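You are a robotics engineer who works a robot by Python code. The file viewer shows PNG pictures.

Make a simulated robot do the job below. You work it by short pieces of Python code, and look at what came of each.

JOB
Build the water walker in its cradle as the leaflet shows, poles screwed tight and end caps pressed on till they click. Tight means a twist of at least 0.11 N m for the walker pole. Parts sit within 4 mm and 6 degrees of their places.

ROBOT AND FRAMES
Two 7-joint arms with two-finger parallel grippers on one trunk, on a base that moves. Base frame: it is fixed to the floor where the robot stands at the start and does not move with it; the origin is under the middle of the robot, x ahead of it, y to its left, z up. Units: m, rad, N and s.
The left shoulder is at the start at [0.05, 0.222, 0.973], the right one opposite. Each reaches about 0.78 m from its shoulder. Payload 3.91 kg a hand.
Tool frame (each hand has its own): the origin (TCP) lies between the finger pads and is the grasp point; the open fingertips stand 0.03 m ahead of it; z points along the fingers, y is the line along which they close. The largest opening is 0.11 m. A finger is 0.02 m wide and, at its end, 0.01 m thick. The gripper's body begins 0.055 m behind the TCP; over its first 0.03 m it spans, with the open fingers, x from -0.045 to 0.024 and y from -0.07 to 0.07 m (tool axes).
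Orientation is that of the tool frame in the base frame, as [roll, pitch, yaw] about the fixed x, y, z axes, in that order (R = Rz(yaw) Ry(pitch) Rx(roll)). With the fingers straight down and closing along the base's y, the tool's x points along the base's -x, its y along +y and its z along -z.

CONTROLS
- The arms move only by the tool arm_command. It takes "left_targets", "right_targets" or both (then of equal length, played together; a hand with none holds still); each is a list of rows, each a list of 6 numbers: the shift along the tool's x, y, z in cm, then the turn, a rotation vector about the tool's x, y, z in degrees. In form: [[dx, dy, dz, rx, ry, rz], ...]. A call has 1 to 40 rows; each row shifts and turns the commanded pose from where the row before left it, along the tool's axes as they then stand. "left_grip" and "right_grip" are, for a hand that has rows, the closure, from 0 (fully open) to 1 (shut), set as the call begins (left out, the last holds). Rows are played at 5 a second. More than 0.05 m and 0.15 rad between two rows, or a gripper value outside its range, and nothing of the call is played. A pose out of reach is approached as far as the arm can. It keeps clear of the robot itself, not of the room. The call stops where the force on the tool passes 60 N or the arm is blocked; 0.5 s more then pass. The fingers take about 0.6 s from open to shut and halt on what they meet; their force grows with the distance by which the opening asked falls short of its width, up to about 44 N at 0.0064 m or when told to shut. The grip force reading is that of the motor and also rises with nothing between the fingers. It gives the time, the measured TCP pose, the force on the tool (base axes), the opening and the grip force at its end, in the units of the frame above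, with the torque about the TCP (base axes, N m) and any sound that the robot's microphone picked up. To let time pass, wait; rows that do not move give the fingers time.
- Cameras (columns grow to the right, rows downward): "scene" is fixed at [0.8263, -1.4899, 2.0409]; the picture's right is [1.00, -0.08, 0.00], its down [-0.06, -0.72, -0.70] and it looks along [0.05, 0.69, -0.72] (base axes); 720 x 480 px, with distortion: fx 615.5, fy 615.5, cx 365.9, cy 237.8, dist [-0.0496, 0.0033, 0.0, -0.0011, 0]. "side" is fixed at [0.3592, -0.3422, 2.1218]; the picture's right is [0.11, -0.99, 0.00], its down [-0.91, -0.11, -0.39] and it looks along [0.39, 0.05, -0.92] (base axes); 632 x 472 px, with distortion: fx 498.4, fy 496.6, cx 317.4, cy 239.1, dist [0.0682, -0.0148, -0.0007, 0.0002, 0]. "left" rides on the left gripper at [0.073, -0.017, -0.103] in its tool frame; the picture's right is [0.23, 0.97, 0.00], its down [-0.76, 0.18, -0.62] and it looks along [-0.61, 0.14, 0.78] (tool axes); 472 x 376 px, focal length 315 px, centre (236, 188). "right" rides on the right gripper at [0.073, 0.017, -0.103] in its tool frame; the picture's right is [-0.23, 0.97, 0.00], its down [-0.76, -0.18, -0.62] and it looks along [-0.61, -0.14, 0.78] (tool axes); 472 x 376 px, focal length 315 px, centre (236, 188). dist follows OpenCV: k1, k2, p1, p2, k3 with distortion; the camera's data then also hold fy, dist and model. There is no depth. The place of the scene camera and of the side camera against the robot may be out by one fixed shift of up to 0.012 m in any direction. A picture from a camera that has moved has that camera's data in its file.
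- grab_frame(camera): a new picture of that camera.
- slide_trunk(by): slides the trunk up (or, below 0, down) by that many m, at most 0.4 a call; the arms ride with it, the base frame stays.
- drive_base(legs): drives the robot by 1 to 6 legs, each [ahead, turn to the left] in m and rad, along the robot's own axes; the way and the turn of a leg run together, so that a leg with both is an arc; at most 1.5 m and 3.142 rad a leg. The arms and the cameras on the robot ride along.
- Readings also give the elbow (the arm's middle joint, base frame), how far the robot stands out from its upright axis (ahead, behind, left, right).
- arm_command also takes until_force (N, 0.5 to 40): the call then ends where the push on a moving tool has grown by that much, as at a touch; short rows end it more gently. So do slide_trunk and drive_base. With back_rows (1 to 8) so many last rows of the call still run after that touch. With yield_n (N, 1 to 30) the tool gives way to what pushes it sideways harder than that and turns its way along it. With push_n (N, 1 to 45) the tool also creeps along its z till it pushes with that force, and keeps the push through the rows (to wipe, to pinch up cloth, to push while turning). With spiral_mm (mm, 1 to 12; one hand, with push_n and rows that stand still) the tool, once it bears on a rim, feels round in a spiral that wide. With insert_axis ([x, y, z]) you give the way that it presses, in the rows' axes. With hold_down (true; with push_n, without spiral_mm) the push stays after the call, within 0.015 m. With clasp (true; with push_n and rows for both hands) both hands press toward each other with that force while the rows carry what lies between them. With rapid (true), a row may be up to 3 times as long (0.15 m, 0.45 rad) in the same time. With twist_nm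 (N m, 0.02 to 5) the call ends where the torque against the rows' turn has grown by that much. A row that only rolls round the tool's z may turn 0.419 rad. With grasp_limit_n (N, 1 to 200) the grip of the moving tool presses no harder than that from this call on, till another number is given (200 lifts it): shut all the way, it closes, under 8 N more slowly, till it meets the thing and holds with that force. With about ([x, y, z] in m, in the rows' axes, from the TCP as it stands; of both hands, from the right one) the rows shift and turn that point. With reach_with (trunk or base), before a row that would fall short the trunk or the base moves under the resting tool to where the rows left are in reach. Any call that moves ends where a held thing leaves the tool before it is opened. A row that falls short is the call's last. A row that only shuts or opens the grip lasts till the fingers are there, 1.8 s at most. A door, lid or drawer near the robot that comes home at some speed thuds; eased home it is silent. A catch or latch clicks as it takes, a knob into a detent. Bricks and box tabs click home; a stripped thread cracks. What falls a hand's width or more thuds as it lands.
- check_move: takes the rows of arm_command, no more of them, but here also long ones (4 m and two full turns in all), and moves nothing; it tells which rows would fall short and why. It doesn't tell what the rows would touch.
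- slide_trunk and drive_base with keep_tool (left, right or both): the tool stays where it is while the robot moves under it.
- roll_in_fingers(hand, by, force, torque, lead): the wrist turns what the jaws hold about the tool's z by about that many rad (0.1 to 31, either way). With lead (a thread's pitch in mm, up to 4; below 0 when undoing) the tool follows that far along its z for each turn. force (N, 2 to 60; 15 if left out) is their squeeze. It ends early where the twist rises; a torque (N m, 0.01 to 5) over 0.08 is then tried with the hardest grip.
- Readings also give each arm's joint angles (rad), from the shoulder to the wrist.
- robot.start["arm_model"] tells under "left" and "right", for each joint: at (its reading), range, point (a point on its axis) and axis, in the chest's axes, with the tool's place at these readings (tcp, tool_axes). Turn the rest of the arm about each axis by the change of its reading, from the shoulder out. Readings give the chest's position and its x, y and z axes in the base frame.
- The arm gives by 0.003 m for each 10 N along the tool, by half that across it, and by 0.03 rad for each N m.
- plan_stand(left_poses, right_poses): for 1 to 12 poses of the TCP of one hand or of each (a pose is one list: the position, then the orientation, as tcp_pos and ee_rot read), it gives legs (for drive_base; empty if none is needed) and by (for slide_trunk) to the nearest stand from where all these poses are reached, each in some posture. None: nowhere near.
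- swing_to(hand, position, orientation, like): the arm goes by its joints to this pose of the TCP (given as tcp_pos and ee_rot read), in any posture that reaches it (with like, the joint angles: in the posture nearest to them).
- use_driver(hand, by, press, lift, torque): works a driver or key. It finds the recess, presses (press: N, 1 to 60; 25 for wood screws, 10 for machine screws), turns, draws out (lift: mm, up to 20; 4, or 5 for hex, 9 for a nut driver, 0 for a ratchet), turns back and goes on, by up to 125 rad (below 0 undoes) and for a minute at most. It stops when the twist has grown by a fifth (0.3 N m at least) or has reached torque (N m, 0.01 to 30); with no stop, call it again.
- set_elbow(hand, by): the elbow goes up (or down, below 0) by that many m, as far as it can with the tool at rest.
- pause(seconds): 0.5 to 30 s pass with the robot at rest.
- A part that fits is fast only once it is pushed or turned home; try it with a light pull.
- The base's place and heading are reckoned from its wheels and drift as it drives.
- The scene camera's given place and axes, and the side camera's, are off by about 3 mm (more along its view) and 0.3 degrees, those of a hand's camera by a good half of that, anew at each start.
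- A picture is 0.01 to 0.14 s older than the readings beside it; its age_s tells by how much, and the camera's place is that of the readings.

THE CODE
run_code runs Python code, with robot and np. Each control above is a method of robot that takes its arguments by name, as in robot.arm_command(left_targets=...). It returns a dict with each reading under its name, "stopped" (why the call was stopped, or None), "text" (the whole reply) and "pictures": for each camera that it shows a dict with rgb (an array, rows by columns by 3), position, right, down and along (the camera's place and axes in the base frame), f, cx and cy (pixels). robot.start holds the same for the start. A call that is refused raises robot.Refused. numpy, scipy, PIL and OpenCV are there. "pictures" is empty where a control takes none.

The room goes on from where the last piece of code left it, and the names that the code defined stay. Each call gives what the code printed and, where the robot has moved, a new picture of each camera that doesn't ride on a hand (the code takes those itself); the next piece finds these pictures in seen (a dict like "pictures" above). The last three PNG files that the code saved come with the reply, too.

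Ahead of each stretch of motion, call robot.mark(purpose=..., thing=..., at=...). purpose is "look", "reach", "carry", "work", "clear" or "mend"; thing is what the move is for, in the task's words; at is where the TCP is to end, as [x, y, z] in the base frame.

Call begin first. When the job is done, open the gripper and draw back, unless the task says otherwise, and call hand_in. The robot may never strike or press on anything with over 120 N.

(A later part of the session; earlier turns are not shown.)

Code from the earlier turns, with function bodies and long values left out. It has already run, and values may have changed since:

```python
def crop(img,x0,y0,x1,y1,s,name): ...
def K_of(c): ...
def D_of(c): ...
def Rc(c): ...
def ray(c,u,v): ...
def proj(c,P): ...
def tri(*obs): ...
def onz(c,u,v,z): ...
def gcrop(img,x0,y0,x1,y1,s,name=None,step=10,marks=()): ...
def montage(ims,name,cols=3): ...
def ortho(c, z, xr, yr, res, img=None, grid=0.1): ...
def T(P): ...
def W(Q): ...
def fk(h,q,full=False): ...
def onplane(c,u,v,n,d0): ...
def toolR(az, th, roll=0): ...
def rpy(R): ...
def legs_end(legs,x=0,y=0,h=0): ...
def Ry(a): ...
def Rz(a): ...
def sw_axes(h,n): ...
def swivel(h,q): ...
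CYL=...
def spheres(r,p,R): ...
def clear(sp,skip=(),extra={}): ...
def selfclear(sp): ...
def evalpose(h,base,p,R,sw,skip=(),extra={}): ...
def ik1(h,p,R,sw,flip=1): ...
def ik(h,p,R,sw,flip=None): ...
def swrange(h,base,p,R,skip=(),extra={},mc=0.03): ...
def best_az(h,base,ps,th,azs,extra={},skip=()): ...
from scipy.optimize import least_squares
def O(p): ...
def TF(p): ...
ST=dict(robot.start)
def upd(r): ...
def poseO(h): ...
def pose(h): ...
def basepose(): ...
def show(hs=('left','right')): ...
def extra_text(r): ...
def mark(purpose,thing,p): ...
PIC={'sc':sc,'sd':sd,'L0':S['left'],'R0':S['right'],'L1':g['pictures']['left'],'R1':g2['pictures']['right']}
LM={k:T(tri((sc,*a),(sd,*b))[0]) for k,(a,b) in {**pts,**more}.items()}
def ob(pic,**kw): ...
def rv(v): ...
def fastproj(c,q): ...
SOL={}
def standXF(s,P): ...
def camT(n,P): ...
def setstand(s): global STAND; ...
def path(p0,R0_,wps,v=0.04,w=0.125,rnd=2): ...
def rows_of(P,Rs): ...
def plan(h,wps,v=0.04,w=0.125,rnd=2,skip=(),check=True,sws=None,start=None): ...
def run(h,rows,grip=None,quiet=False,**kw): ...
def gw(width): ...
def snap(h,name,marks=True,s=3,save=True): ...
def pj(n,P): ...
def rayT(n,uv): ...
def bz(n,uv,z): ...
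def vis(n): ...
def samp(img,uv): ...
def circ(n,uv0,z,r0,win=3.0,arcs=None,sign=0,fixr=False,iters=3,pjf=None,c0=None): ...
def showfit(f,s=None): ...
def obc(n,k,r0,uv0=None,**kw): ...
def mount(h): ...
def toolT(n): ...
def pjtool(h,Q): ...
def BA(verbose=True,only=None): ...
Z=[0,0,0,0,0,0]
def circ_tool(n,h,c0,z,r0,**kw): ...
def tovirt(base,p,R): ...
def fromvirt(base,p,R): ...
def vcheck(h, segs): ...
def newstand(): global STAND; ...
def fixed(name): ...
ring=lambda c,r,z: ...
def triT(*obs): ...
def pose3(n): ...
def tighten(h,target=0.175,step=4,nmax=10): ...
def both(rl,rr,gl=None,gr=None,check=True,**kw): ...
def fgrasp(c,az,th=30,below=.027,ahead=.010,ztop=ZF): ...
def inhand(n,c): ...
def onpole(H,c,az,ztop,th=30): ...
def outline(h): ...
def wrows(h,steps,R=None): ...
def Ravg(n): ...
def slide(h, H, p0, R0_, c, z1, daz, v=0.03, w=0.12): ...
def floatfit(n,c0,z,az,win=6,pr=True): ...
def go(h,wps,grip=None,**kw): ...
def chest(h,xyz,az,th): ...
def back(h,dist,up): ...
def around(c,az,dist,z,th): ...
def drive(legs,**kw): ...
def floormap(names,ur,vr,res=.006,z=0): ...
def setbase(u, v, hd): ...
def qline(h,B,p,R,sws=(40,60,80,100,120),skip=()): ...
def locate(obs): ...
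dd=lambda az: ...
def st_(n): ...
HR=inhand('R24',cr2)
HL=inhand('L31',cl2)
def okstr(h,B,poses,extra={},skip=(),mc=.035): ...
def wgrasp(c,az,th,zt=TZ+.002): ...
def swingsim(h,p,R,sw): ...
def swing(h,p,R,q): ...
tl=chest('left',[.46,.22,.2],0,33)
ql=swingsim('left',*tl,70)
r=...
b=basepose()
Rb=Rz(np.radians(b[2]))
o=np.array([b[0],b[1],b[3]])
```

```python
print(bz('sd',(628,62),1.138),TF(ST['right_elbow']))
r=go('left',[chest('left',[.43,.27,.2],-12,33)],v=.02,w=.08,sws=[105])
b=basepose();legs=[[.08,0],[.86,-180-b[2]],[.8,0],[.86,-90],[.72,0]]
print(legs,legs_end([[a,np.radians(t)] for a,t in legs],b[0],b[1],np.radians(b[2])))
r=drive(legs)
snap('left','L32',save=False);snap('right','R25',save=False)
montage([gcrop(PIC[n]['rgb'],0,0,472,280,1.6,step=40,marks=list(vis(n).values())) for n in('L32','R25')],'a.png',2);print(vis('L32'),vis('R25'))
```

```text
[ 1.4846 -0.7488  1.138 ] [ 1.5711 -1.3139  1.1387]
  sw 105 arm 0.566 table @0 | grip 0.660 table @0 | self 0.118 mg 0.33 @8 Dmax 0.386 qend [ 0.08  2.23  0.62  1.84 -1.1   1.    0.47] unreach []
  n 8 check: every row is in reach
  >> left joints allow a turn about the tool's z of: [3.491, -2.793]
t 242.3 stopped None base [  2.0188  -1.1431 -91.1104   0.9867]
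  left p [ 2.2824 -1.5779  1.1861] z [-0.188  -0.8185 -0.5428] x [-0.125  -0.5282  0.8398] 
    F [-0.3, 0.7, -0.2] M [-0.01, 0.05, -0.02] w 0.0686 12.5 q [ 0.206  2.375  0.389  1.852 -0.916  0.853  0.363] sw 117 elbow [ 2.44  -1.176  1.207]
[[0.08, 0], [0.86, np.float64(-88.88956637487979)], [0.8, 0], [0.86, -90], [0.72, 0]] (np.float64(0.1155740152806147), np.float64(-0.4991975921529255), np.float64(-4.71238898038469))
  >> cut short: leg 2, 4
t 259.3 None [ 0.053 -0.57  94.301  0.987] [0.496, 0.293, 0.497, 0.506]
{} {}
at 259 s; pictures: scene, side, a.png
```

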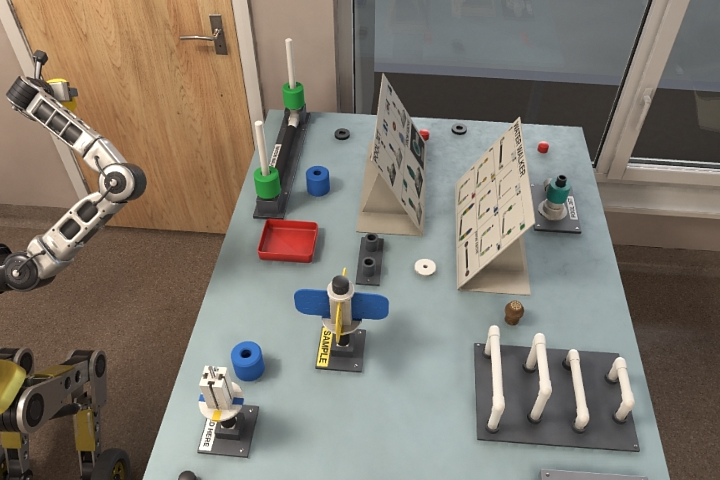

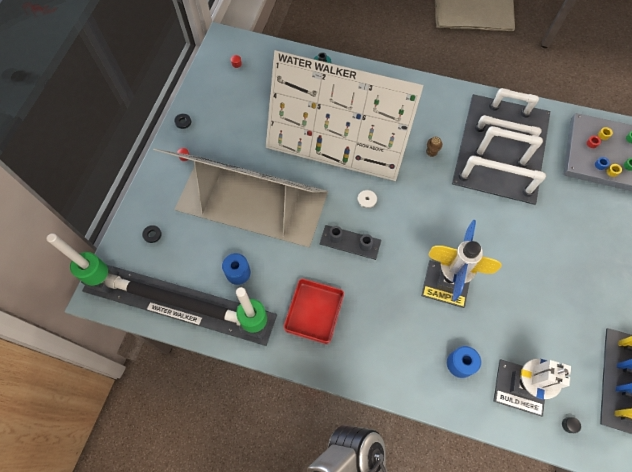

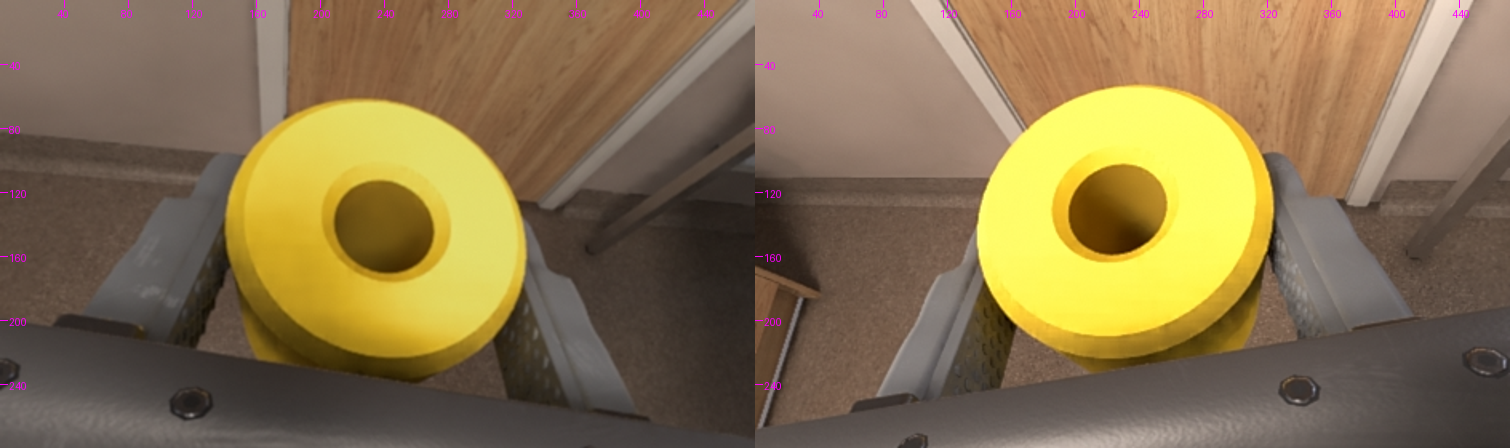

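```python
LM['doorR']=bz('sd',(125,367),0)
def toolpt(h,q):
    p,R=pose(h);return p+R@np.array(q)
def locate2(obs):
    k='st%d'%STAND;b=basepose()
    def res(x):
        setbase(*x);return np.concatenate([pj(n,LM[l] if isinstance(l,str) else l() if callable(l) else l)-uv for n,l,uv in obs])
    s=least_squares(res,b[:3],loss='soft_l1',x_scale=[.003,.003,.2]);e=res(s.x);print('resid',e.round(1),'base',np.round(basepose(),4))
locate2([('L32','doorR',(347,131)),('R25','doorR',(381,128)),('sc',lambda:toolpt('right',[.08,.019,-.111]),(39,57)),('sc',lambda:TF(ST['right_elbow']),(124,182))])
print(bz('L32',[(0,99),(130,116)],0),bz('R25',[(0,122),(130,122),(400,122)],0))
def solve_legs(goal,form):
    b=basepose();f=lambda x:(np.array(legs_end([[a,np.radians(t)] for a,t in form(x,b)],b[0],b[1],np.radians(b[2]))[:2])-goal)
    x=least_squares(f,[.2,.2]).x;return form(x,b)
legs=solve_legs([.25,-.16],lambda x,b:[[x[0],0],[x[1],6-b[2]]]);print(legs)
```

```text
resid [-0.9 -0.3  1.4  1.9  2.1  1.1 -1.   0.1] base [ 0.012  -0.5594 95.0932  0.9867]
[[-1.0746  0.5503  0.    ]
 [-0.5516  0.5311  0.    ]] [[-1.52    0.5476  0.    ]
 [-0.7062  0.5716  0.    ]
 [ 0.5674  0.6092  0.    ]]
[[np.float64(0.0998046227195851), 0], [np.float64(0.4305562343810569), np.float64(-89.09318451806766)]]
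at 259 s; pictures: none, as the robot has not moved
```

```python
r=drive(legs)
snap('left','L33',s=2.5);snap('right','R26',s=2.5);print(vis('L33'),vis('R26'))
a_sc,a_sd=fixed('scene'),fixed('side')
ims=[]
for h,H in(('left',HL),('right',HR)):
    for n,a in(('sc',a_sc),('sd',a_sd)):
        uv=pj(n,toolpt(h,H[0]));c=uv.astype(int);ims.append(gcrop(a,c[0]-35,c[1]-30,c[0]+35,c[1]+30,5,marks=[uv]))
montage(ims,'a.png',4)
```

```text
>> cut short: leg 2
t 264.2 None [ 0.237 -0.165  7.002  0.988] [0.496, 0.293, 0.497, 0.506]
{'sockR': array([314. , 238.9]), 'blue1': array([252.2, 156.1]), 'wash1': array([ 83. , 129.5]), 'white': array([373.4,  46.2]), 'WWbotR': array([394.1,  23.7]), 'PJbaseR': array([327.4, 117.5]), 'sampFL': array([465.9, 114.1])} {'sockR': array([ 98.7, 258.6]), 'blue1': array([ 71.7, 176.8]), 'green1': array([368.3, 245.1]), 'white': array([264.6,  44.3]), 'WWbotR': array([303.4,  11.5]), 'PJbaseR': array([189.4, 131.3]), 'cap1': array([19.8, 46.3]), 'wash2': array([23. , 12.7]), 'sampNL': array([374.9, 171.3]), 'sampFL': array([377.6, 112.4])}
at 264 s; pictures: scene, side, L33.png, R26.png, a.png
```

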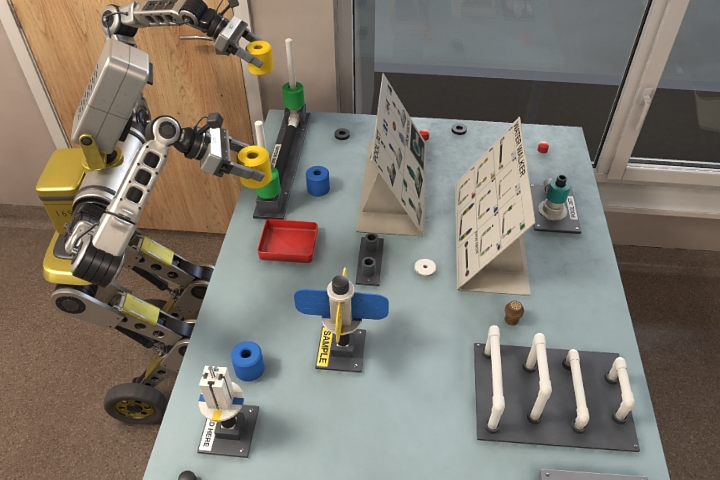

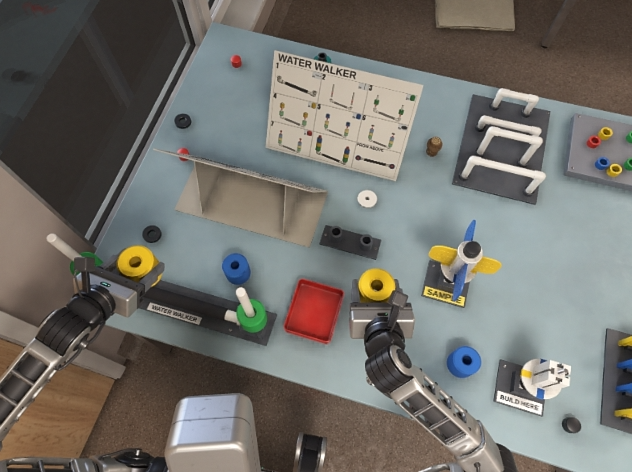

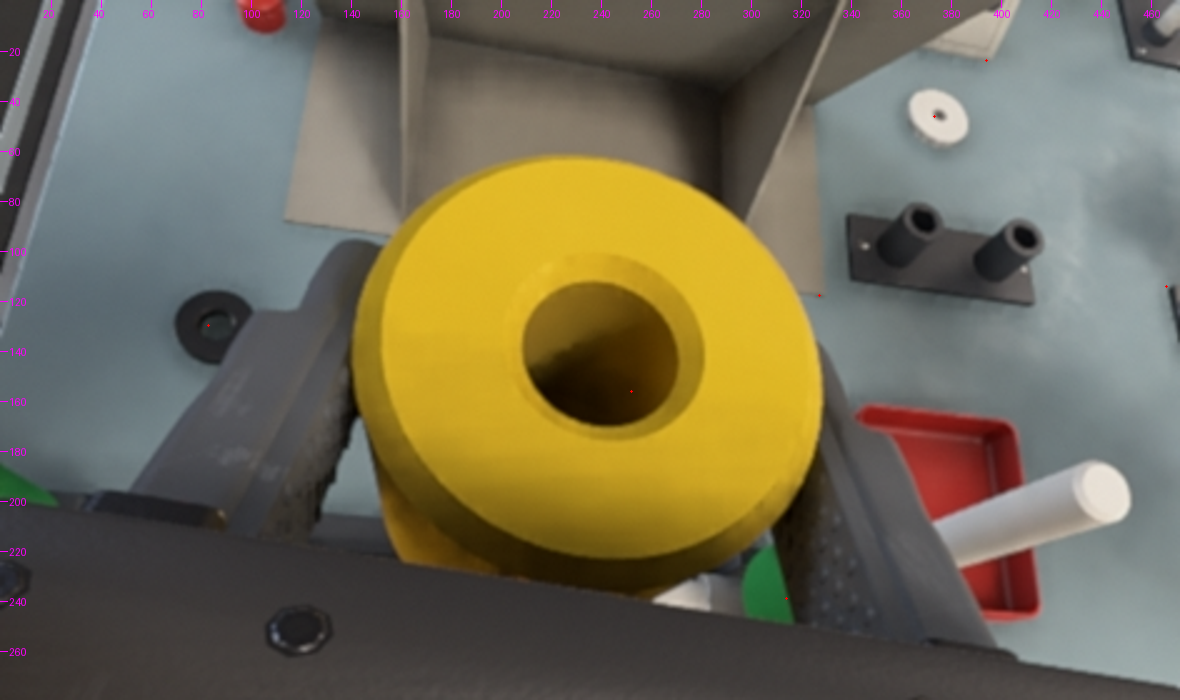

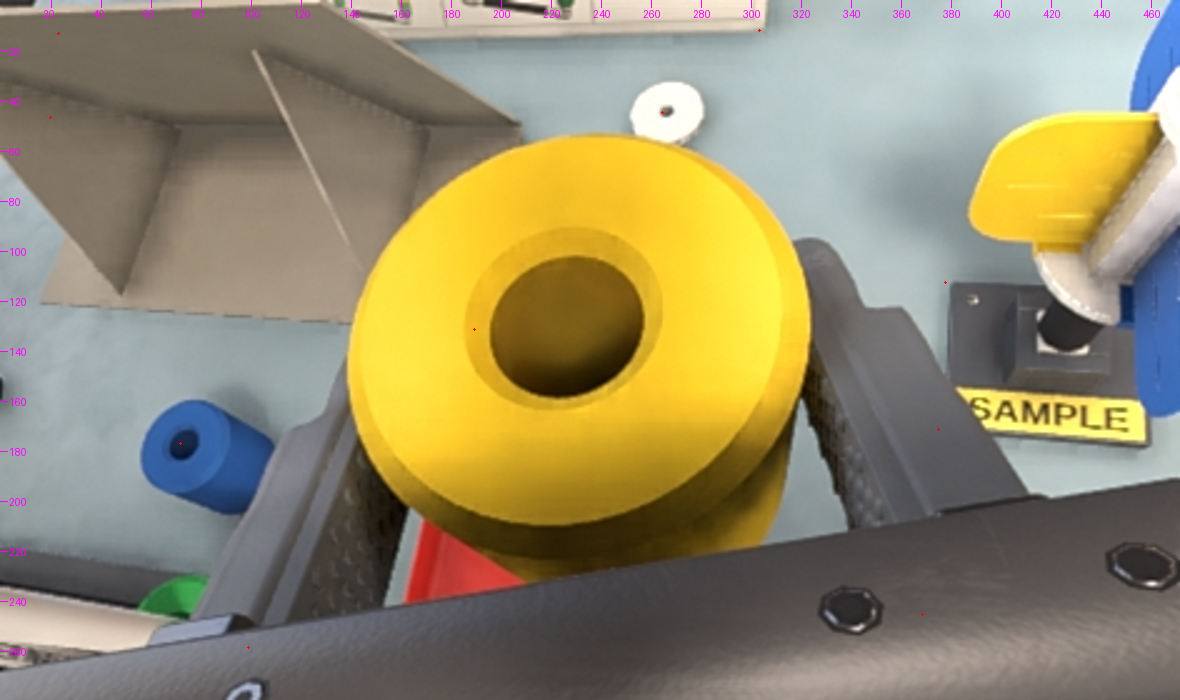

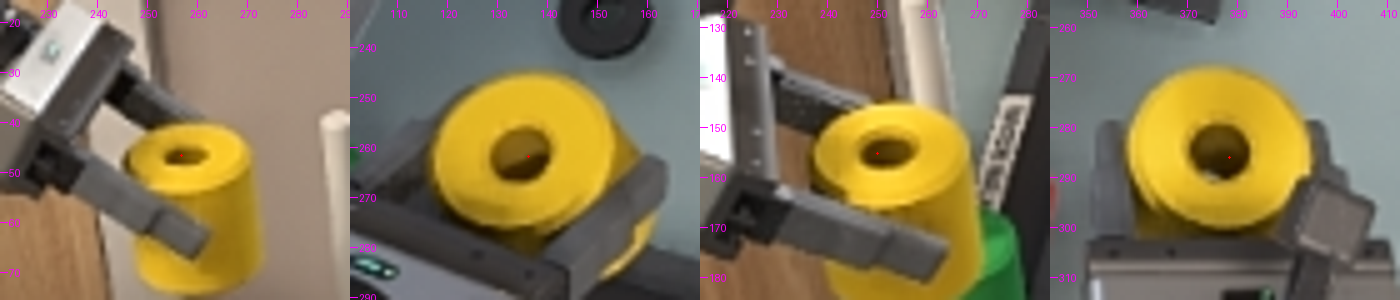

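```python
LM['PL']=np.array([.665,.411,1.0905]);LM['PR']=np.array([.6666,-.0292,1.0905])
fpr=circ('L33',(440,196),1.0905,.0106,sign=-1,arcs=[(-140,20)],win=4);print(fpr['c'],fpr['r'])
fw=circ('L33',(85.5,129.5),.7905,.024,sign=1,arcs=[(-40,170)],win=3);print(fw['c'],fw['r'],LM['wash1'])
fb=circ('R26',(73,177.5),.8455,.0117,sign=1,win=2)
OB5=[('L33','white',(375.2,45.7)),('L33','WWbotR',(396,23.2)),('L33','PJbaseR',(329,117.7)),('L33','sampFL',(467.5,113.5)),('L33','PR',fpr['uv']),('L33','wash1',fw['uv']),('R26','white',(266.3,44)),('R26','WWbotR',(305.5,11.5)),('R26','sampFL',(380,112.4)),('R26','blue1',fb['uv'])]
locate(OB5)
def seeat(h,p,R,P): return pjtool(h,R.T@(np.array(P)-p))
wl=[([.605,.32,1.165],toolR(15,33))];wr=[([.675,-.15,1.165],toolR(52,33))]
print(seeat('left',*wl[0],LM['PL']),seeat('right',*wr[0],LM['PR']))
for h,w,H,c,az in(('left',wl,HL,LM['PL'],22),('right',wr,HR,LM['PR'],68)):
    plan(h,w+[onpole(H,c,az,1.176,33),onpole(H,c,az,.99,33)],sws=[70,100,130,160],v=.03)
```

```text
[ 0.6663 -0.0327  1.0905] 0.010228570632277474
[0.834  0.345  0.7905] 0.02565733496315694 [0.8339 0.3499 0.7884]
resid [-0.3  0.7 -0.5  0.8  0.1 -0.  -0.1  0.8  0.3 -0.6 -0.3  0.4  0.2  0.2 -0.1 -0.1 -0.1  0.   0.4 -0.5] base [ 0.237  -0.1613  7.0064  0.9879]
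[121.5971  78.0945] [135.5851 114.6592]
  sw 70 arm 0.107 PL @17 | grip 0.027 PL @15 | self 0.131 mg 0.49 @2 Dmax 0.455 qend [ 0.15  1.45  0.25  1.83 -2.06  1.11  0.52] unreach []
  sw 100 arm 0.107 PL @17 | grip 0.027 PL @15 | self 0.122 mg 0.37 @6 Dmax 0.455 qend [ 0.27  1.86 -0.2   1.83 -1.87  0.72  0.73] unreach []
  sw 130 arm 0.107 PL @17 | grip 0.027 PL @15 | self 0.090 mg -0.03 @6 Dmax 0.455 qend [ 0.04  2.25 -0.33  1.83 -1.73  0.31  0.92] unreach []
  sw 160 arm 0.107 PL @17 | grip 0.027 PL @15 | self 0.055 mg -0.42 @4 Dmax 0.455 qend [ 2.96  0.51  2.62  1.83  1.72  0.11 -2.22] unreach []
  n 18 check: every row is in reach
  sw 70 arm 0.110 PR @17 | grip 0.030 PR @15 | self 0.050 mg 0.36 @0 Dmax 0.430 qend [ 1.42  0.43 -1.1   1.97 -1.97  1.09  0.47] unreach []
  sw 100 arm 0.110 PR @17 | grip 0.030 PR @15 | self 0.050 mg 0.30 @1 Dmax 0.430 qend [ 1.9   0.52 -1.63  1.97 -1.8   0.67  0.64] unreach []
  sw 130 arm 0.110 PR @17 | grip 0.030 PR @15 | self 0.039 mg 0.04 @5 Dmax 0.430 qend [ 2.35  0.39 -2.13  1.97 -1.66  0.23  0.8 ] unreach []
  sw 160 arm 0.110 PR @17 | grip 0.030 PR @15 | self 0.008 mg -0.31 @0 Dmax 0.430 qend [ 2.67  0.09 -2.51  1.97  1.66  0.21 -2.24] unreach []
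  n 18 check: every row is in reach
at 264 s; pictures: scene, side
```

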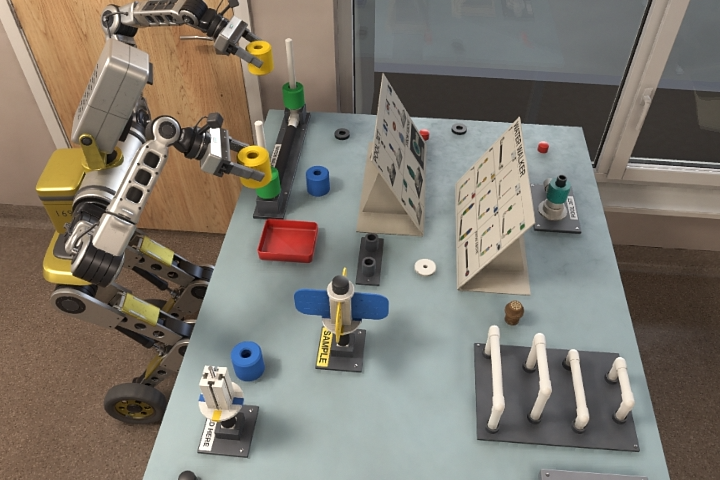

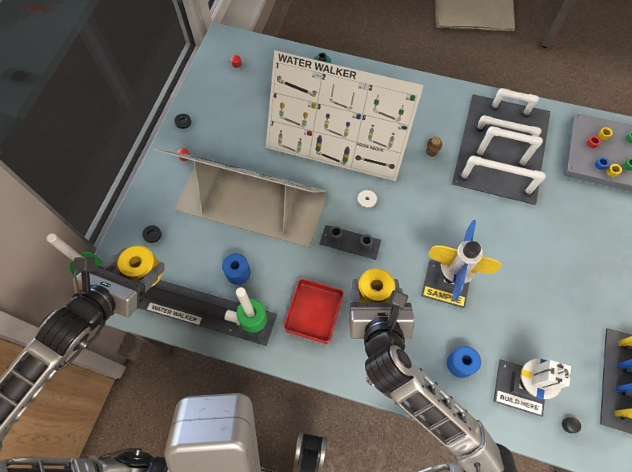

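```python
wl=[([.605,.315,1.165],toolR(15,33))];wr=[([.675,-.172,1.167],toolR(50,33))]
print(seeat('left',*wl[0],LM['PL']),seeat('right',*wr[0],LM['PR']))
mark('carry','yellow floats',[.665,.411,.975])
r=both(plan('left',wl,v=.03,start=st_('L33'),check=False),plan('right',wr,v=.03,start=st_('R26'),check=False))
snap('left','L34',save=False);snap('right','R27',save=False)
def polefit(n,k,win=5):
    o,_=camT(n,SOL);a=np.degrees(np.arctan2(*(LM[k]-o)[[1,0]]))
    f=circ(n,None,1.0905,.0106,c0=LM[k][:2],sign=-1,arcs=[(a-95,a+95)],win=win);print(n,k,f['c'],'r %.4f rms %.2f'%(f['r'],f['rms']),'map',LM[k]);return f
fl=polefit('L34','PL');fr=polefit('R27','PR')
for n,H,az in(('L34',HL,15),('R27',HR,50)):
    p,R=toolT(n);t=p+R@H[0];c,_=floatfit(n,t,t[2],az,win=4,pr=False);print(n,inhand(n,c)[0],H[0],'cam-vs-mean',p-pose3(n).mean(0))
montage([gcrop(PIC[f['n']]['rgb'],40,20,240,180,3.5,step=20,marks=f['E']) for f in(fl,fr)],'a.png',2)
```

```text
[114.6621  74.852 ] [116.0393 105.2488]
both: every row is in reach
  >> left joints allow a turn about the tool's z of: [3.491, -2.793]
  >> right joints allow a turn about the tool's z of: [2.793, -3.491]
t 266.3 stopped None base [ 0.2373 -0.1614  6.9949  0.9872]
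  left p [0.6058 0.314  1.1654] z [ 0.8086  0.2144 -0.5478] x [0.5288 0.1433 0.8366] 
    F [-0.2, -0.6, 0.1] M [0.0, -0.02, 0.0] w 0.0686 13.0 q [ 0.374  2.238  0.106  1.78  -1.196  0.965  0.445] sw 103 elbow [0.185 0.29  1.167]
  right p [ 0.6758 -0.1735  1.1651] z [ 0.5424  0.6398 -0.5445] x [0.3508 0.4164 0.8388] 
    F [0.5, -0.8, -0.3] M [-0.02, -0.02, 0.0] w 0.0684 13.6 q [ 2.271  0.757 -1.424  1.817 -1.34   1.121  0.517] sw 91 elbow [ 0.509 -0.543  1.137]
L34 PL [0.6646 0.4091 1.0905] r 0.0106 rms 0.06 map [0.665  0.411  1.0905]
R27 PR [ 0.6654 -0.0303  1.0905] r 0.0107 rms 0.07 map [ 0.6666 -0.0292  1.0905]
L34 [ 0.0183 -0.     -0.0034] [ 0.0183  0.     -0.0033] cam-vs-mean [ 0.0004 -0.0001 -0.0006]
R27 [ 0.0207  0.0003 -0.0016] [ 0.0207  0.0003 -0.0017] cam-vs-mean [-0.0005 -0.0003  0.0005]
at 266 s; pictures: scene, side, a.png
```

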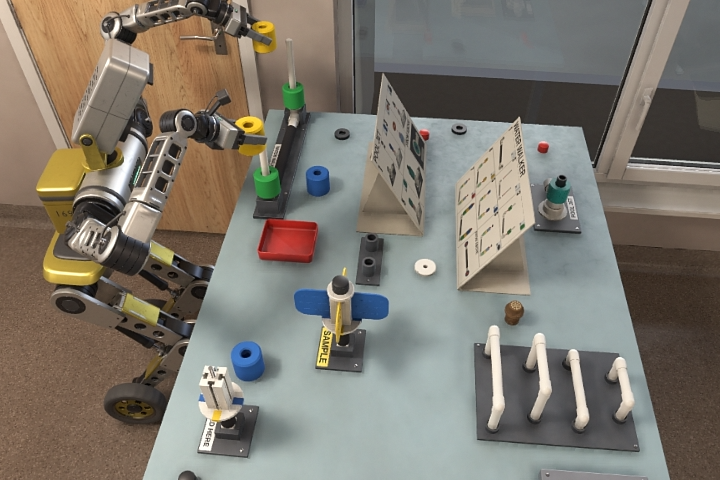

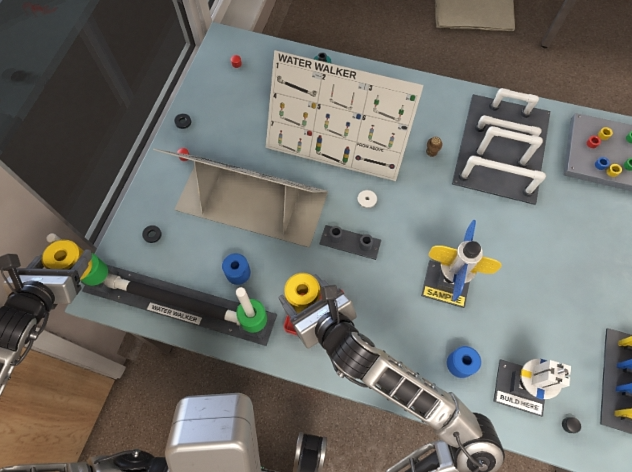

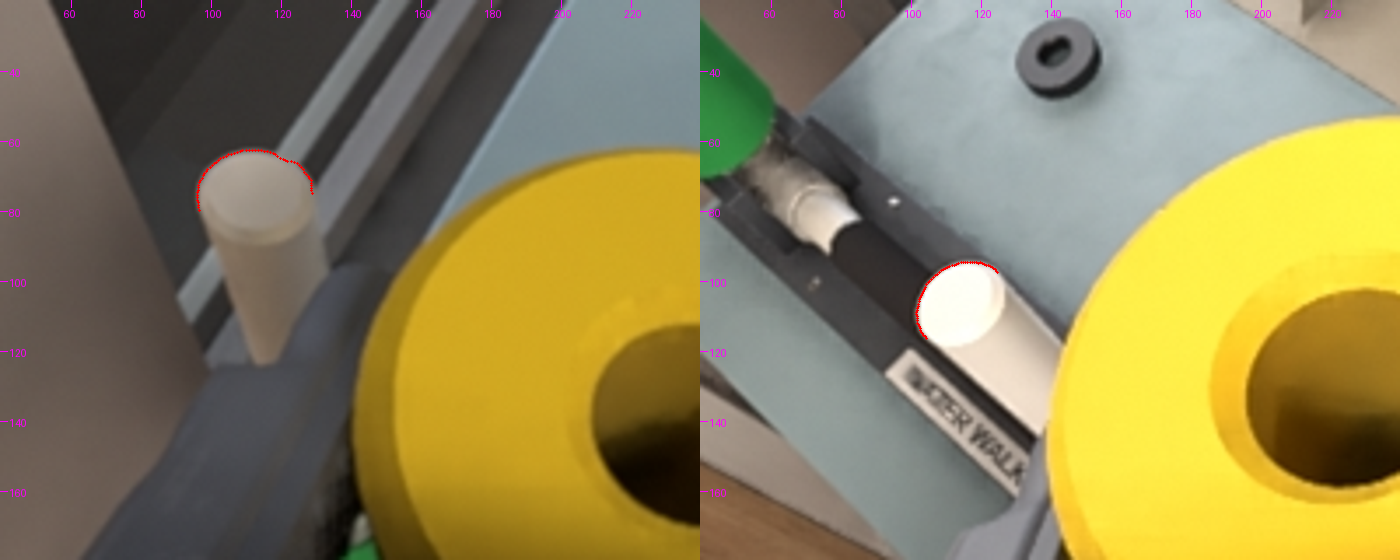

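```python
cPL=np.array([.6645,.4095]);cPR=np.array([.666,-.030])
NS={'L':40,'R':40}
def sn(h):
    k=h[0].upper();NS[k]+=1;n=k+str(NS[k]);snap(h,n,save=False);return n
def held(h,H):
    n=sn(h);p,R=st_(n);t=p+R@H[0];a=R@H[1];print(n,'held top',t,'axis',a);return n,p,R,t,a
r=both(plan('left',[onpole(HL,cPL,22,1.174,33)],v=.025,start=st_('L34'),check=False),plan('right',[onpole(HR,cPR,66,1.174,33)],v=.03,start=st_('R27'),check=False))
rr={}
for h,H,c in(('left',HL,cPL),('right',HR,cPR)):
    n,p,R,t,a=held(h,H);e=c-(t-.07*a)[:2];dz=(t[2]-1.14)/7;rr[h]=wrows(h,[[.8*e[0],.8*e[1],-dz]]+[[0,0,-dz]]*6,R)
r=both(rr['left'],rr['right'],until_force=5)
for h,H,c in(('left',HL,cPL),('right',HR,cPR)):
    n,p,R,t,a=held(h,H);rr[h]=slide(h,H,p,R,(c+t[:2])/2,.998,0,v=.025)[0]
print(robot.check_move(left_targets=rr['left'],right_targets=rr['right'])['text'])
```

```text
both: every row is in reach
  >> left joints allow a turn about the tool's z of: [3.316, -2.967]
  >> right joints allow a turn about the tool's z of: [3.665, -3.316]
t 268.1 stopped None base [ 0.238  -0.1605  7.0007  0.988 ]
  left p [0.6574 0.4099 1.1565] z [ 0.7756  0.3151 -0.547 ] x [0.5089 0.2007 0.8371] 
    F [-0.2, 0.2, -0.5] M [0.0, 0.0, 0.01] w 0.0686 13.0 q [ 0.063  2.227  0.159  1.438 -1.201  0.881  0.312] sw 108 elbow [0.24  0.298 1.171]
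  right p [ 0.6626 -0.0365  1.1564] z [ 0.3391  0.766  -0.5462] x [0.2178 0.5009 0.8377] 
    F [0.3, 0.2, -0.5] M [-0.04, 0.03, 0.02] w 0.0684 13.4 q [ 2.166  0.403 -1.391  1.595 -1.302  0.988  0.36 ] sw 98 elbow [ 0.554 -0.445  1.147]
L41 held top [0.6638 0.4126 1.1742] axis [ 0.0015 -0.0041  1.    ]
R41 held top [ 0.666  -0.0281  1.1747] axis [0.0019 0.0013 1.    ]
both: every row is in reach
  >> left joints allow a turn about the tool's z of: [3.316, -2.967]
  >> right joints allow a turn about the tool's z of: [4.014, -3.316]
t 270.0 stopped None base [ 0.238  -0.1606  6.9949  0.988 ]
  left p [0.6576 0.4075 1.1226] z [ 0.7743  0.3152 -0.5487] x [0.5098 0.2028 0.836 ] 
    F [-0.3, -0.5, 0.6] M [0.03, 0.01, 0.0] w 0.0686 12.8 q [ 0.108  2.194  0.073  1.552 -1.283  0.806  0.396] sw 109 elbow [0.231 0.305 1.162]
  right p [ 0.6631 -0.0392  1.1198] z [ 0.3406  0.7653 -0.5462] x [0.2188 0.5005 0.8377] 
    F [-0.1, -0.7, 0.5] M [-0.01, 0.04, -0.03] w 0.0684 12.9 q [ 2.121  0.442 -1.431  1.698 -1.375  0.92   0.417] sw 98 elbow [ 0.563 -0.457  1.135]
L42 held top [0.6647 0.4103 1.1397] axis [ 0.0025 -0.0039  1.    ]
R42 held top [ 0.6675 -0.0294  1.1389] axis [0.0015 0.0011 1.    ]
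every row is in reach
at 270 s; pictures: scene, side
```

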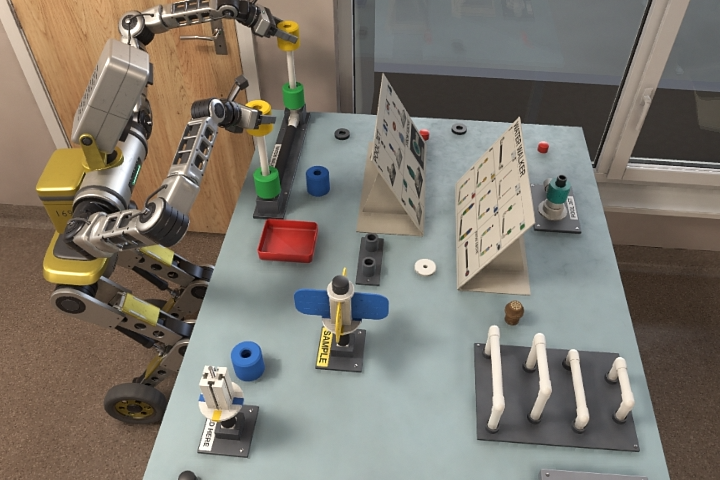

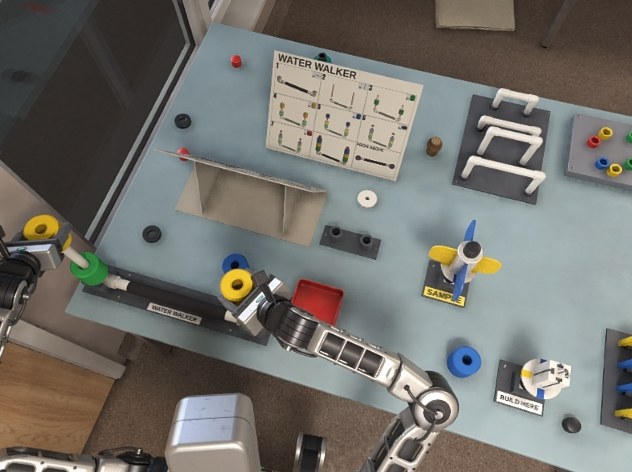

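```python
r=both(rr['left'],rr['right'])
for h,H in(('left',HL),('right',HR)):
    n,p,R,t,a=held(h,H);rr[h]=wrows(h,[[0,0,-(t[2]-.986)/6]]*6,R)
r=both(rr['left'],rr['right'],until_force=3)
nl=held('left',HL)[0];nr=held('right',HR)[0]
CYL['GL']=(*LM['PL'][:2],.035,.992);CYL['GR']=(*LM['PR'][:2],.035,.992)
b1,Rb1=fgrasp(LM['blue1'],-48,35,.023,.012);b2,Rb2=fgrasp(LM['blue2'],12,35,.023,.012)
wl=[back('left',.075,.005),([.63,.25,.98],toolR(-8,35)),(b1-.06*dd(-48)+[0,0,.05],Rb1)]
wr=[back('right',.08,.005),([.65,-.35,.96],toolR(42,35)),(b2-.055*dd(12)+[0,0,.055],Rb2)]
plan('left',wl+[(b1,Rb1)],sws=[70,100,130,160],skip=['blue1'],v=.028);plan('right',wr+[(b2,Rb2)],sws=[60,80,100,130],skip=['blue2'],v=.028)
rowsL=plan('left',wl,check=False,v=.026,start=st_(nl));rowsR=plan('right',wr,check=False,v=.033,start=st_(nr))
```

```text
both: every row is in reach
  >> left joints allow a turn about the tool's z of: [5.236, -2.269]
  >> right joints allow a turn about the tool's z of: [2.443, -5.061]
t 272.0 stopped None base [ 0.238  -0.1604  7.0007  0.9884]
  left p [0.6565 0.406  0.9805] z [ 0.7758  0.316  -0.5462] x [0.5077 0.2014 0.8377] 
    F [1.0, 3.5, 2.2] M [0.02, -0.02, 0.03] w 0.0688 12.6 q [ 0.15   2.087 -0.251  1.838 -1.766  0.513  0.817] sw 116 elbow [0.224 0.327 1.134]
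  right p [ 0.6627 -0.0389  0.9806] z [ 0.3409  0.7658 -0.5453] x [0.2184 0.4997 0.8382] 
    F [0.1, -0.4, -0.7] M [-0.01, -0.01, 0.01] w 0.0681 12.7 q [ 1.932  0.513 -1.628  1.977 -1.805  0.689  0.695] sw 101 elbow [ 0.576 -0.474  1.084]
L43 held top [0.6643 0.4081 0.9978] axis [ 0.0005 -0.0041  1.    ]
R43 held top [ 0.6671 -0.0298  0.9996] axis [ 0.0013 -0.0007  1.    ]
both: every row is in reach
  >> left joints allow a turn about the tool's z of: [5.236, -2.269]
  >> right joints allow a turn about the tool's z of: [3.142, -5.061]
  >> stopped in row 5 (left hand): the force on the tool changed by as much as was asked; the commanded pose now lies on the row's line, as far along as the tool got
t 273.6 stopped stopped in row 5 (left hand): the force on the tool changed by as much as was asked; the commanded pose now lies on the row's line, as far along as the tool got base [ 0.238  -0.1605  6.9949  0.9883]
  left p [0.658  0.4054 0.9751] z [ 0.7772  0.314  -0.5453] x [0.5065 0.2021 0.8382] 
    F [-0.1, 0.7, 1.7] M [-0.02, -0.06, -0.01] w 0.0688 13.0 q [ 0.152  2.077 -0.26   1.841 -1.791  0.51   0.833] sw 116 elbow [0.227 0.328 1.128]
  right p [ 0.661  -0.04    0.9743] z [ 0.3417  0.7648 -0.5462] x [0.2183 0.5007 0.8377] 
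    F [0.3, -0.8, -0.2] M [0.02, 0.0, 0.03] w 0.0681 13.3 q [ 1.918  0.515 -1.634  1.993 -1.84   0.688  0.719] sw 101 elbow [ 0.581 -0.474  1.079]
L44 held top [0.6643 0.4081 0.9931] axis [-0.0009 -0.0033  1.    ]
R44 held top [ 0.6653 -0.0302  0.9922] axis [0.0006 0.0013 1.    ]
  sw 70 arm 0.055 cradle @20 | grip 0.016 cradle @20 | self 0.113 mg 0.36 @7 Dmax 0.444 qend [ 1.08  0.86 -1.    1.56 -1.48  0.86 -0.5 ] unreach []
  sw 100 arm 0.062 cradle @20 | grip 0.016 cradle @20 | self 0.119 mg 0.34 @14 Dmax 0.444 qend [ 1.65  0.92 -1.83  1.56 -0.95  0.51 -0.71] unreach []
  sw 130 arm 0.062 cradle @20 | grip 0.016 cradle @20 | self 0.101 mg 0.09 @20 Dmax 0.444 qend [-1.06  2.43  0.61  1.56  0.19  0.36 -1.54] unreach []
  sw 160 arm 0.062 cradle @20 | grip 0.016 cradle @20 | self 0.068 mg -0.20 @7 Dmax 0.444 qend [-0.91  2.77  0.15  1.56  1.14  0.6  -2.18] unreach []
  n 20 check: every row is in reach
  sw 60 arm 0.075 table @6 | grip 0.024 GR @0 | self 0.034 mg 0.09 @11 Dmax 0.351 qend [-0.46  1.    0.72  2.02 -1.93  0.98 -0.05] unreach []
  sw 80 arm 0.103 bdisc @26 | grip 0.024 GR @0 | self 0.034 mg 0.09 @11 Dmax 0.351 qend [ 2.2   1.95 -2.18  2.02 -1.84  0.69  0.08] unreach []
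  sw 100 arm 0.103 bdisc @26 | grip 0.024 GR @0 | self 0.034 mg 0.09 @11 Dmax 0.351 qend [ 1.31  1.85 -1.53  2.02 -1.77  0.4   0.21] unreach []
  sw 130 arm 0.103 bdisc @26 | grip 0.024 GR @0 | self 0.034 mg 0.09 @11 Dmax 0.351 qend [ 0.21  2.06 -0.78  2.02 -0.97 -0.05 -0.32] unreach []
  n 26 check: every row is in reach
at 274 s; pictures: scene, side
```

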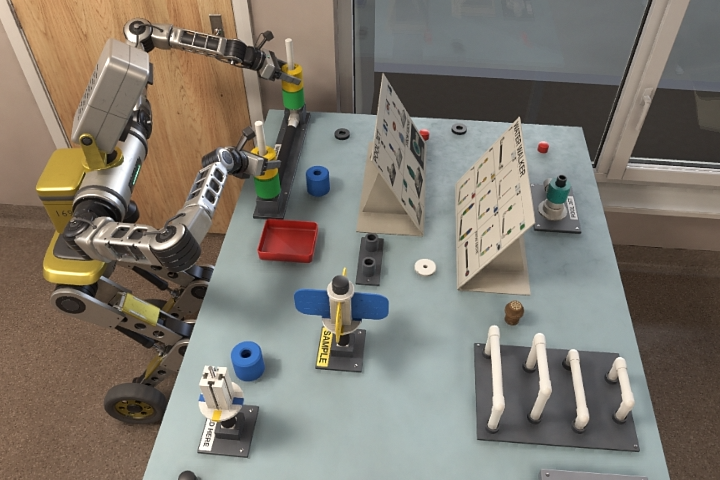

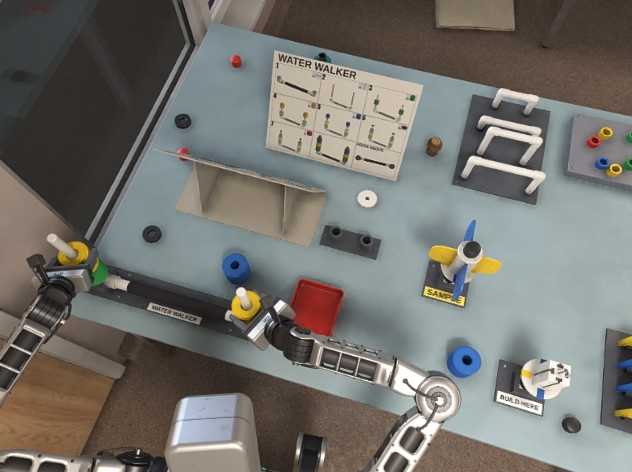

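```python
def fingclear(h,wps,w=.096,start=None,v=.03,skip=(),heldH=None):
    P,Rs=path(*(start or pose(h)),wps,v,.125,2);FP=np.array([[x,s*(w/2+y),z] for x in(-.01,.01) for s in(-1,1) for y in(0,.012) for z in(.03,.01,-.02)])
    best=(9,'',0)
    for i in range(len(P)-1):
        for k in(0,.33,.66,1):
            p=P[i]*(1-k)+P[i+1]*k;R=Rs[i]*(1-k)+Rs[i+1]*k
            d,nm=clear(np.c_[p+FP@R.T,np.zeros(len(FP))],skip)
            if d<best[0]:best=(round(float(d),4),nm,i)
    print('  fingers',h,best)
wl[0]=back('left',.092,.005)
fingclear('left',wl,v=.026);fingclear('right',wr,v=.033)
rowsL=plan('left',wl,check=False,v=.026,start=st_(nl))
mark('clear','yellow floats',wl[0][0])
r=upd(robot.arm_command(left_targets=[Z],right_targets=[Z],left_grip=gw(.096),right_grip=gw(.096)));extra_text(r)
mark('reach','blue floats',b1)
r=both(rowsL,rowsR)
nl,nr=sn('left'),sn('right')
montage([gcrop(PIC[n]['rgb'],0,0,472,280,1.6,step=40,marks=pj(n,[LM['blue1'],LM['blue2']])) for n in(nl,nr)],'a.png',2)
cl,fl=floatfit(nl,LM['blue1'],.8495,-48,win=7);cr,fr=floatfit(nr,LM['blue2'],.8495,12,win=7)
```

```text
fingers left (0.0104, 'GL', 0)
  fingers right (0.0123, 'GR', 0)
  >> left joints allow a turn about the tool's z of: [5.236, -2.269]
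  >> right joints allow a turn about the tool's z of: [3.142, -5.061]
both: every row is in reach
  >> left joints allow a turn about the tool's z of: [2.094, -4.887]
  >> right joints allow a turn about the tool's z of: [2.967, -2.967]
t 278.7 stopped None base [ 0.2379 -0.1601  6.9949  0.9884]
  left p [0.7498 0.1217 0.8822] z [ 0.5484 -0.6078 -0.5743] x [ 0.3824 -0.4286  0.8186] 
    F [-0.4, 0.8, -0.3] M [-0.01, 0.0, -0.01] w 0.0961 0.0 q [-1.025  2.122  0.836  1.677 -0.529  0.518 -0.983] sw 111 elbow [0.379 0.33  1.067]
  right p [ 0.6621 -0.5902  0.8878] z [ 0.8022  0.1689 -0.5727] x [0.56   0.1198 0.8198] 
    F [-0.1, 0.7, -0.2] M [0.0, 0.03, 0.0] w 0.096 0.0 q [ 1.934  2.086 -1.756  2.147 -1.628  0.817 -0.023] sw 77 elbow [ 0.229 -0.655  0.94 ]
L45 [0.7917 0.0677 0.8465] r 0.0116 rms 0.04
L45 [0.7917 0.0677 0.8495] r 0.0312 rms 0.10
R45 [ 0.7222 -0.5759  0.8465] r 0.0115 rms 0.07
R45 [ 0.7222 -0.5759  0.8495] r 0.0309 rms 0.10
at 279 s; pictures: scene, side, a.png
```

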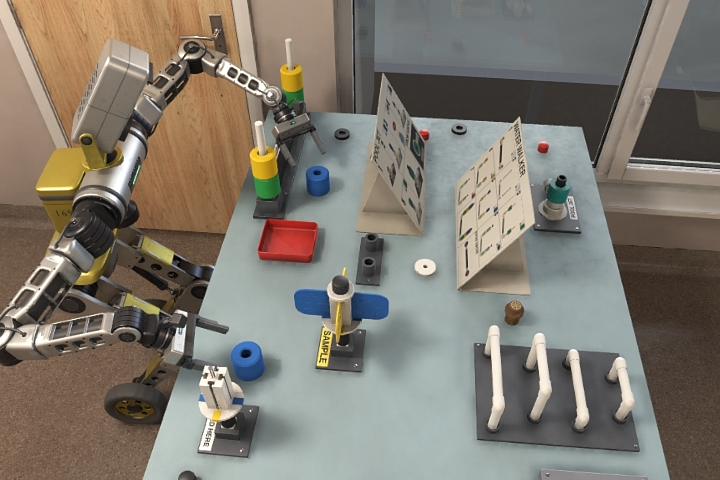

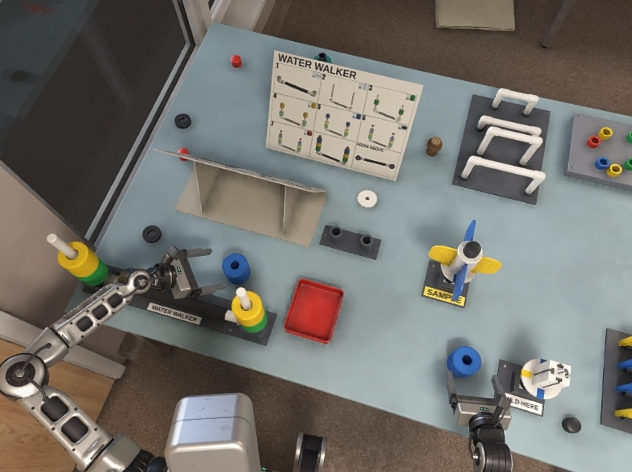

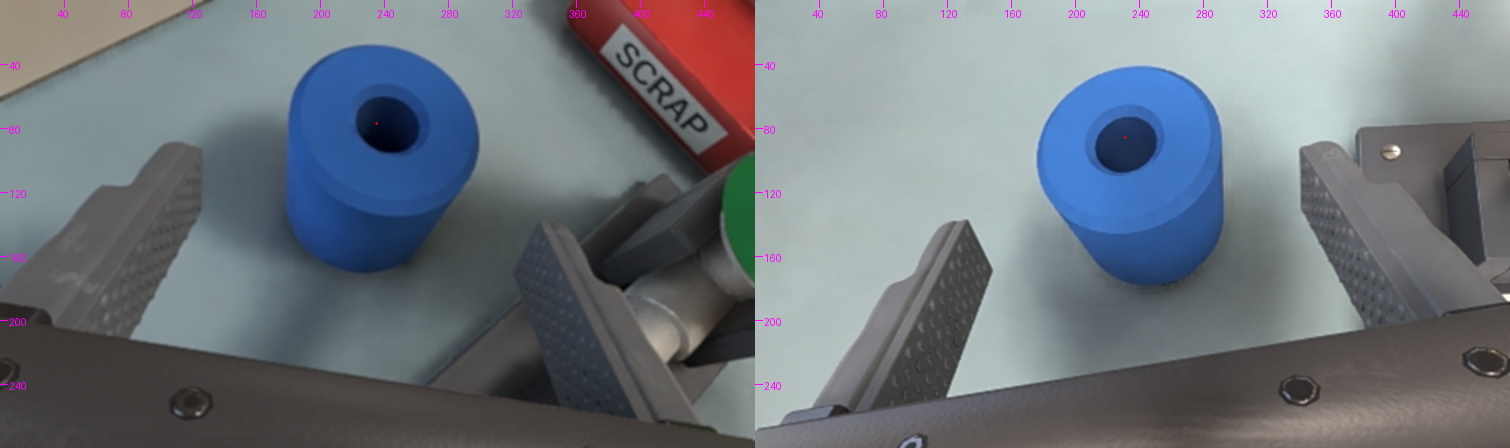

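```python
b1,Rb1=fgrasp(cl,-50,35,.023,.012);b2,Rb2=fgrasp(cr,12,35,.023,.012)
r=both(plan('left',[(b1,Rb1)],start=st_(nl),v=.02,check=False),plan('right',[(b2,Rb2)],start=st_(nr),v=.02,check=False))
nl,nr=sn('left'),sn('right')
cl2,fl=floatfit(nl,cl,.8495,-50,win=8);cr2,fr=floatfit(nr,cr,.8495,12,win=8)
assert np.linalg.norm(cl2-cl)<.004 and np.linalg.norm(cr2-cr)<.004 and max(f['rms'] for f in fl+fr)<.3
r=upd(robot.arm_command(left_targets=[Z],right_targets=[Z],left_grip=1,right_grip=1,grasp_limit_n=16));show()
nl,nr=sn('left'),sn('right')
def gripfit(n,c,az):
    p,R=toolT(n);c=c-R[:,1]*((c-p)@R[:,1]);c,fs=floatfit(n,c,.8495,az,win=6);return inhand(n,c)
HL=gripfit(nl,cl2,-50);HR=gripfit(nr,cr2,12);print(HL,HR)
CYL.pop('blue1');CYL.pop('blue2')
cPL=np.array([.6645,.4103]);cPR=np.array([.666,-.030])
pl,Rl=st_(nl);pr,Rr=st_(nr)
tL=onpole(HL,cPL,15,1.174,35);tR=onpole(HR,cPR,62,1.174,35)
wl=[(pl+[-.005,.008,.09],Rl),([.72,.25,1.16],toolR(-10,35)),(tL[0]+[0,-.03,.003],tL[1]),tL]
wr=[(pr+[0,.003,.08],Rr),([.71,-.30,1.15],toolR(45,35)),(tR[0]+[0,-.06,.005],tR[1]),tR]
rowsL=plan('left',wl,start=(pl,Rl),sws=[80,110,140],v=.03);rowsR=plan('right',wr,start=(pr,Rr),sws=[70,100,130],v=.04)
```

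```text
both: every row is in reach
  >> left joints allow a turn about the tool's z of: [1.745, -4.887]
  >> right joints allow a turn about the tool's z of: [2.967, -3.142]
t 280.4 stopped None base [ 0.2379 -0.16    6.9949  0.988 ]
  left p [0.7868 0.0731 0.8345] z [ 0.5259 -0.6266 -0.5752] x [ 0.3712 -0.4394  0.818 ] 
    F [0.5, -0.7, 0.5] M [-0.01, 0.01, 0.0] w 0.0961 0.2 q [-1.168  2.351  0.808  1.548 -0.22   0.398 -1.241] sw 120 elbow [0.442 0.291 1.062]
  right p [ 0.7138 -0.5762  0.8338] z [ 0.8018  0.1705 -0.5727] x [0.5598 0.1209 0.8198] 
    F [-0.2, 0.7, 0.5] M [-0.01, -0.02, 0.01] w 0.096 0.0 q [ 1.887  1.894 -1.967  2.032 -1.815  0.572  0.136] sw 88 elbow [ 0.28  -0.668  0.955]
L46 [0.7941 0.0676 0.8465] r 0.0118 rms 0.06
L46 [0.7941 0.0676 0.8495] r 0.0312 rms 0.08
R46 [ 0.7243 -0.5745  0.8465] r 0.0117 rms 0.06
R46 [ 0.7241 -0.5746  0.8495] r 0.0310 rms 0.09
t 283.0 stopped None base [ 0.2379 -0.16    6.9949  0.988 ]
  left p [0.7869 0.0733 0.8344] z [ 0.5259 -0.6266 -0.5752] x [ 0.3712 -0.4394  0.818 ] 
    F [-0.2, -0.4, 0.1] M [0.01, 0.04, -0.02] w 0.069 13.0 q [-1.169  2.351  0.81   1.546 -0.22   0.4   -1.241] sw 120 elbow [0.442 0.29  1.06 ]
  right p [ 0.7137 -0.5762  0.8336] z [ 0.8013  0.1733 -0.5727] x [0.5615 0.1125 0.8198] 
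    F [0.4, -0.2, 0.7] M [0.02, -0.05, -0.01] w 0.0693 13.5 q [ 1.885  1.894 -1.967  2.03  -1.803  0.571  0.133] sw 88 elbow [ 0.28  -0.668  0.955]
L47 [0.7929 0.0667 0.8465] r 0.0117 rms 0.09
L47 [0.7929 0.0667 0.8495] r 0.0312 rms 0.09
R47 [ 0.7244 -0.5739  0.8465] r 0.0117 rms 0.09
R47 [ 0.7242 -0.574   0.8495] r 0.0311 rms 0.07
(array([ 0.0169,  0.    , -0.0011]), array([ 0.8188,  0.0009, -0.574 ])) (array([ 0.0197, -0.0001, -0.0001]), array([ 0.8195, -0.0066, -0.573 ]))
  sw 80 arm 0.061 cradle @0 | grip 0.017 cradle @0 | self 0.117 mg 0.52 @14 Dmax 0.479 qend [-0.21  1.96  0.76  1.37 -1.44  1.2   0.2 ] unreach []
  sw 110 arm 0.063 cradle @0 | grip 0.017 cradle @0 | self 0.115 mg 0.30 @15 Dmax 0.479 qend [ 0.06  2.26  0.11  1.37 -0.97  0.89  0.06] unreach []
  sw 140 arm 0.063 cradle @0 | grip 0.017 cradle @0 | self 0.088 mg -0.04 @18 Dmax 0.479 qend [ 0.02  2.58 -0.28  1.37 -0.29  0.69 -0.32] unreach []
  n 21 check: every row is in reach
  sw 70 arm 0.106 bdisc @0 | grip 0.037 bdisc @0 | self 0.053 mg 0.41 @6 Dmax 0.437 qend [ 1.85  0.25 -0.92  1.6  -1.7   1.41  0.48] unreach []
  sw 100 arm 0.106 bdisc @0 | grip 0.037 bdisc @0 | self 0.045 mg 0.37 @14 Dmax 0.437 qend [ 2.2   0.39 -1.41  1.6  -1.32  1.03  0.45] unreach []
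  sw 130 arm 0.106 bdisc @0 | grip 0.037 bdisc @0 | self 0.025 mg 0.04 @15 Dmax 0.437 qend [ 2.6   0.36 -1.93  1.6  -0.8   0.7   0.21] unreach []
  n 20 check: every row is in reach
at 283 s; pictures: scene, side
```

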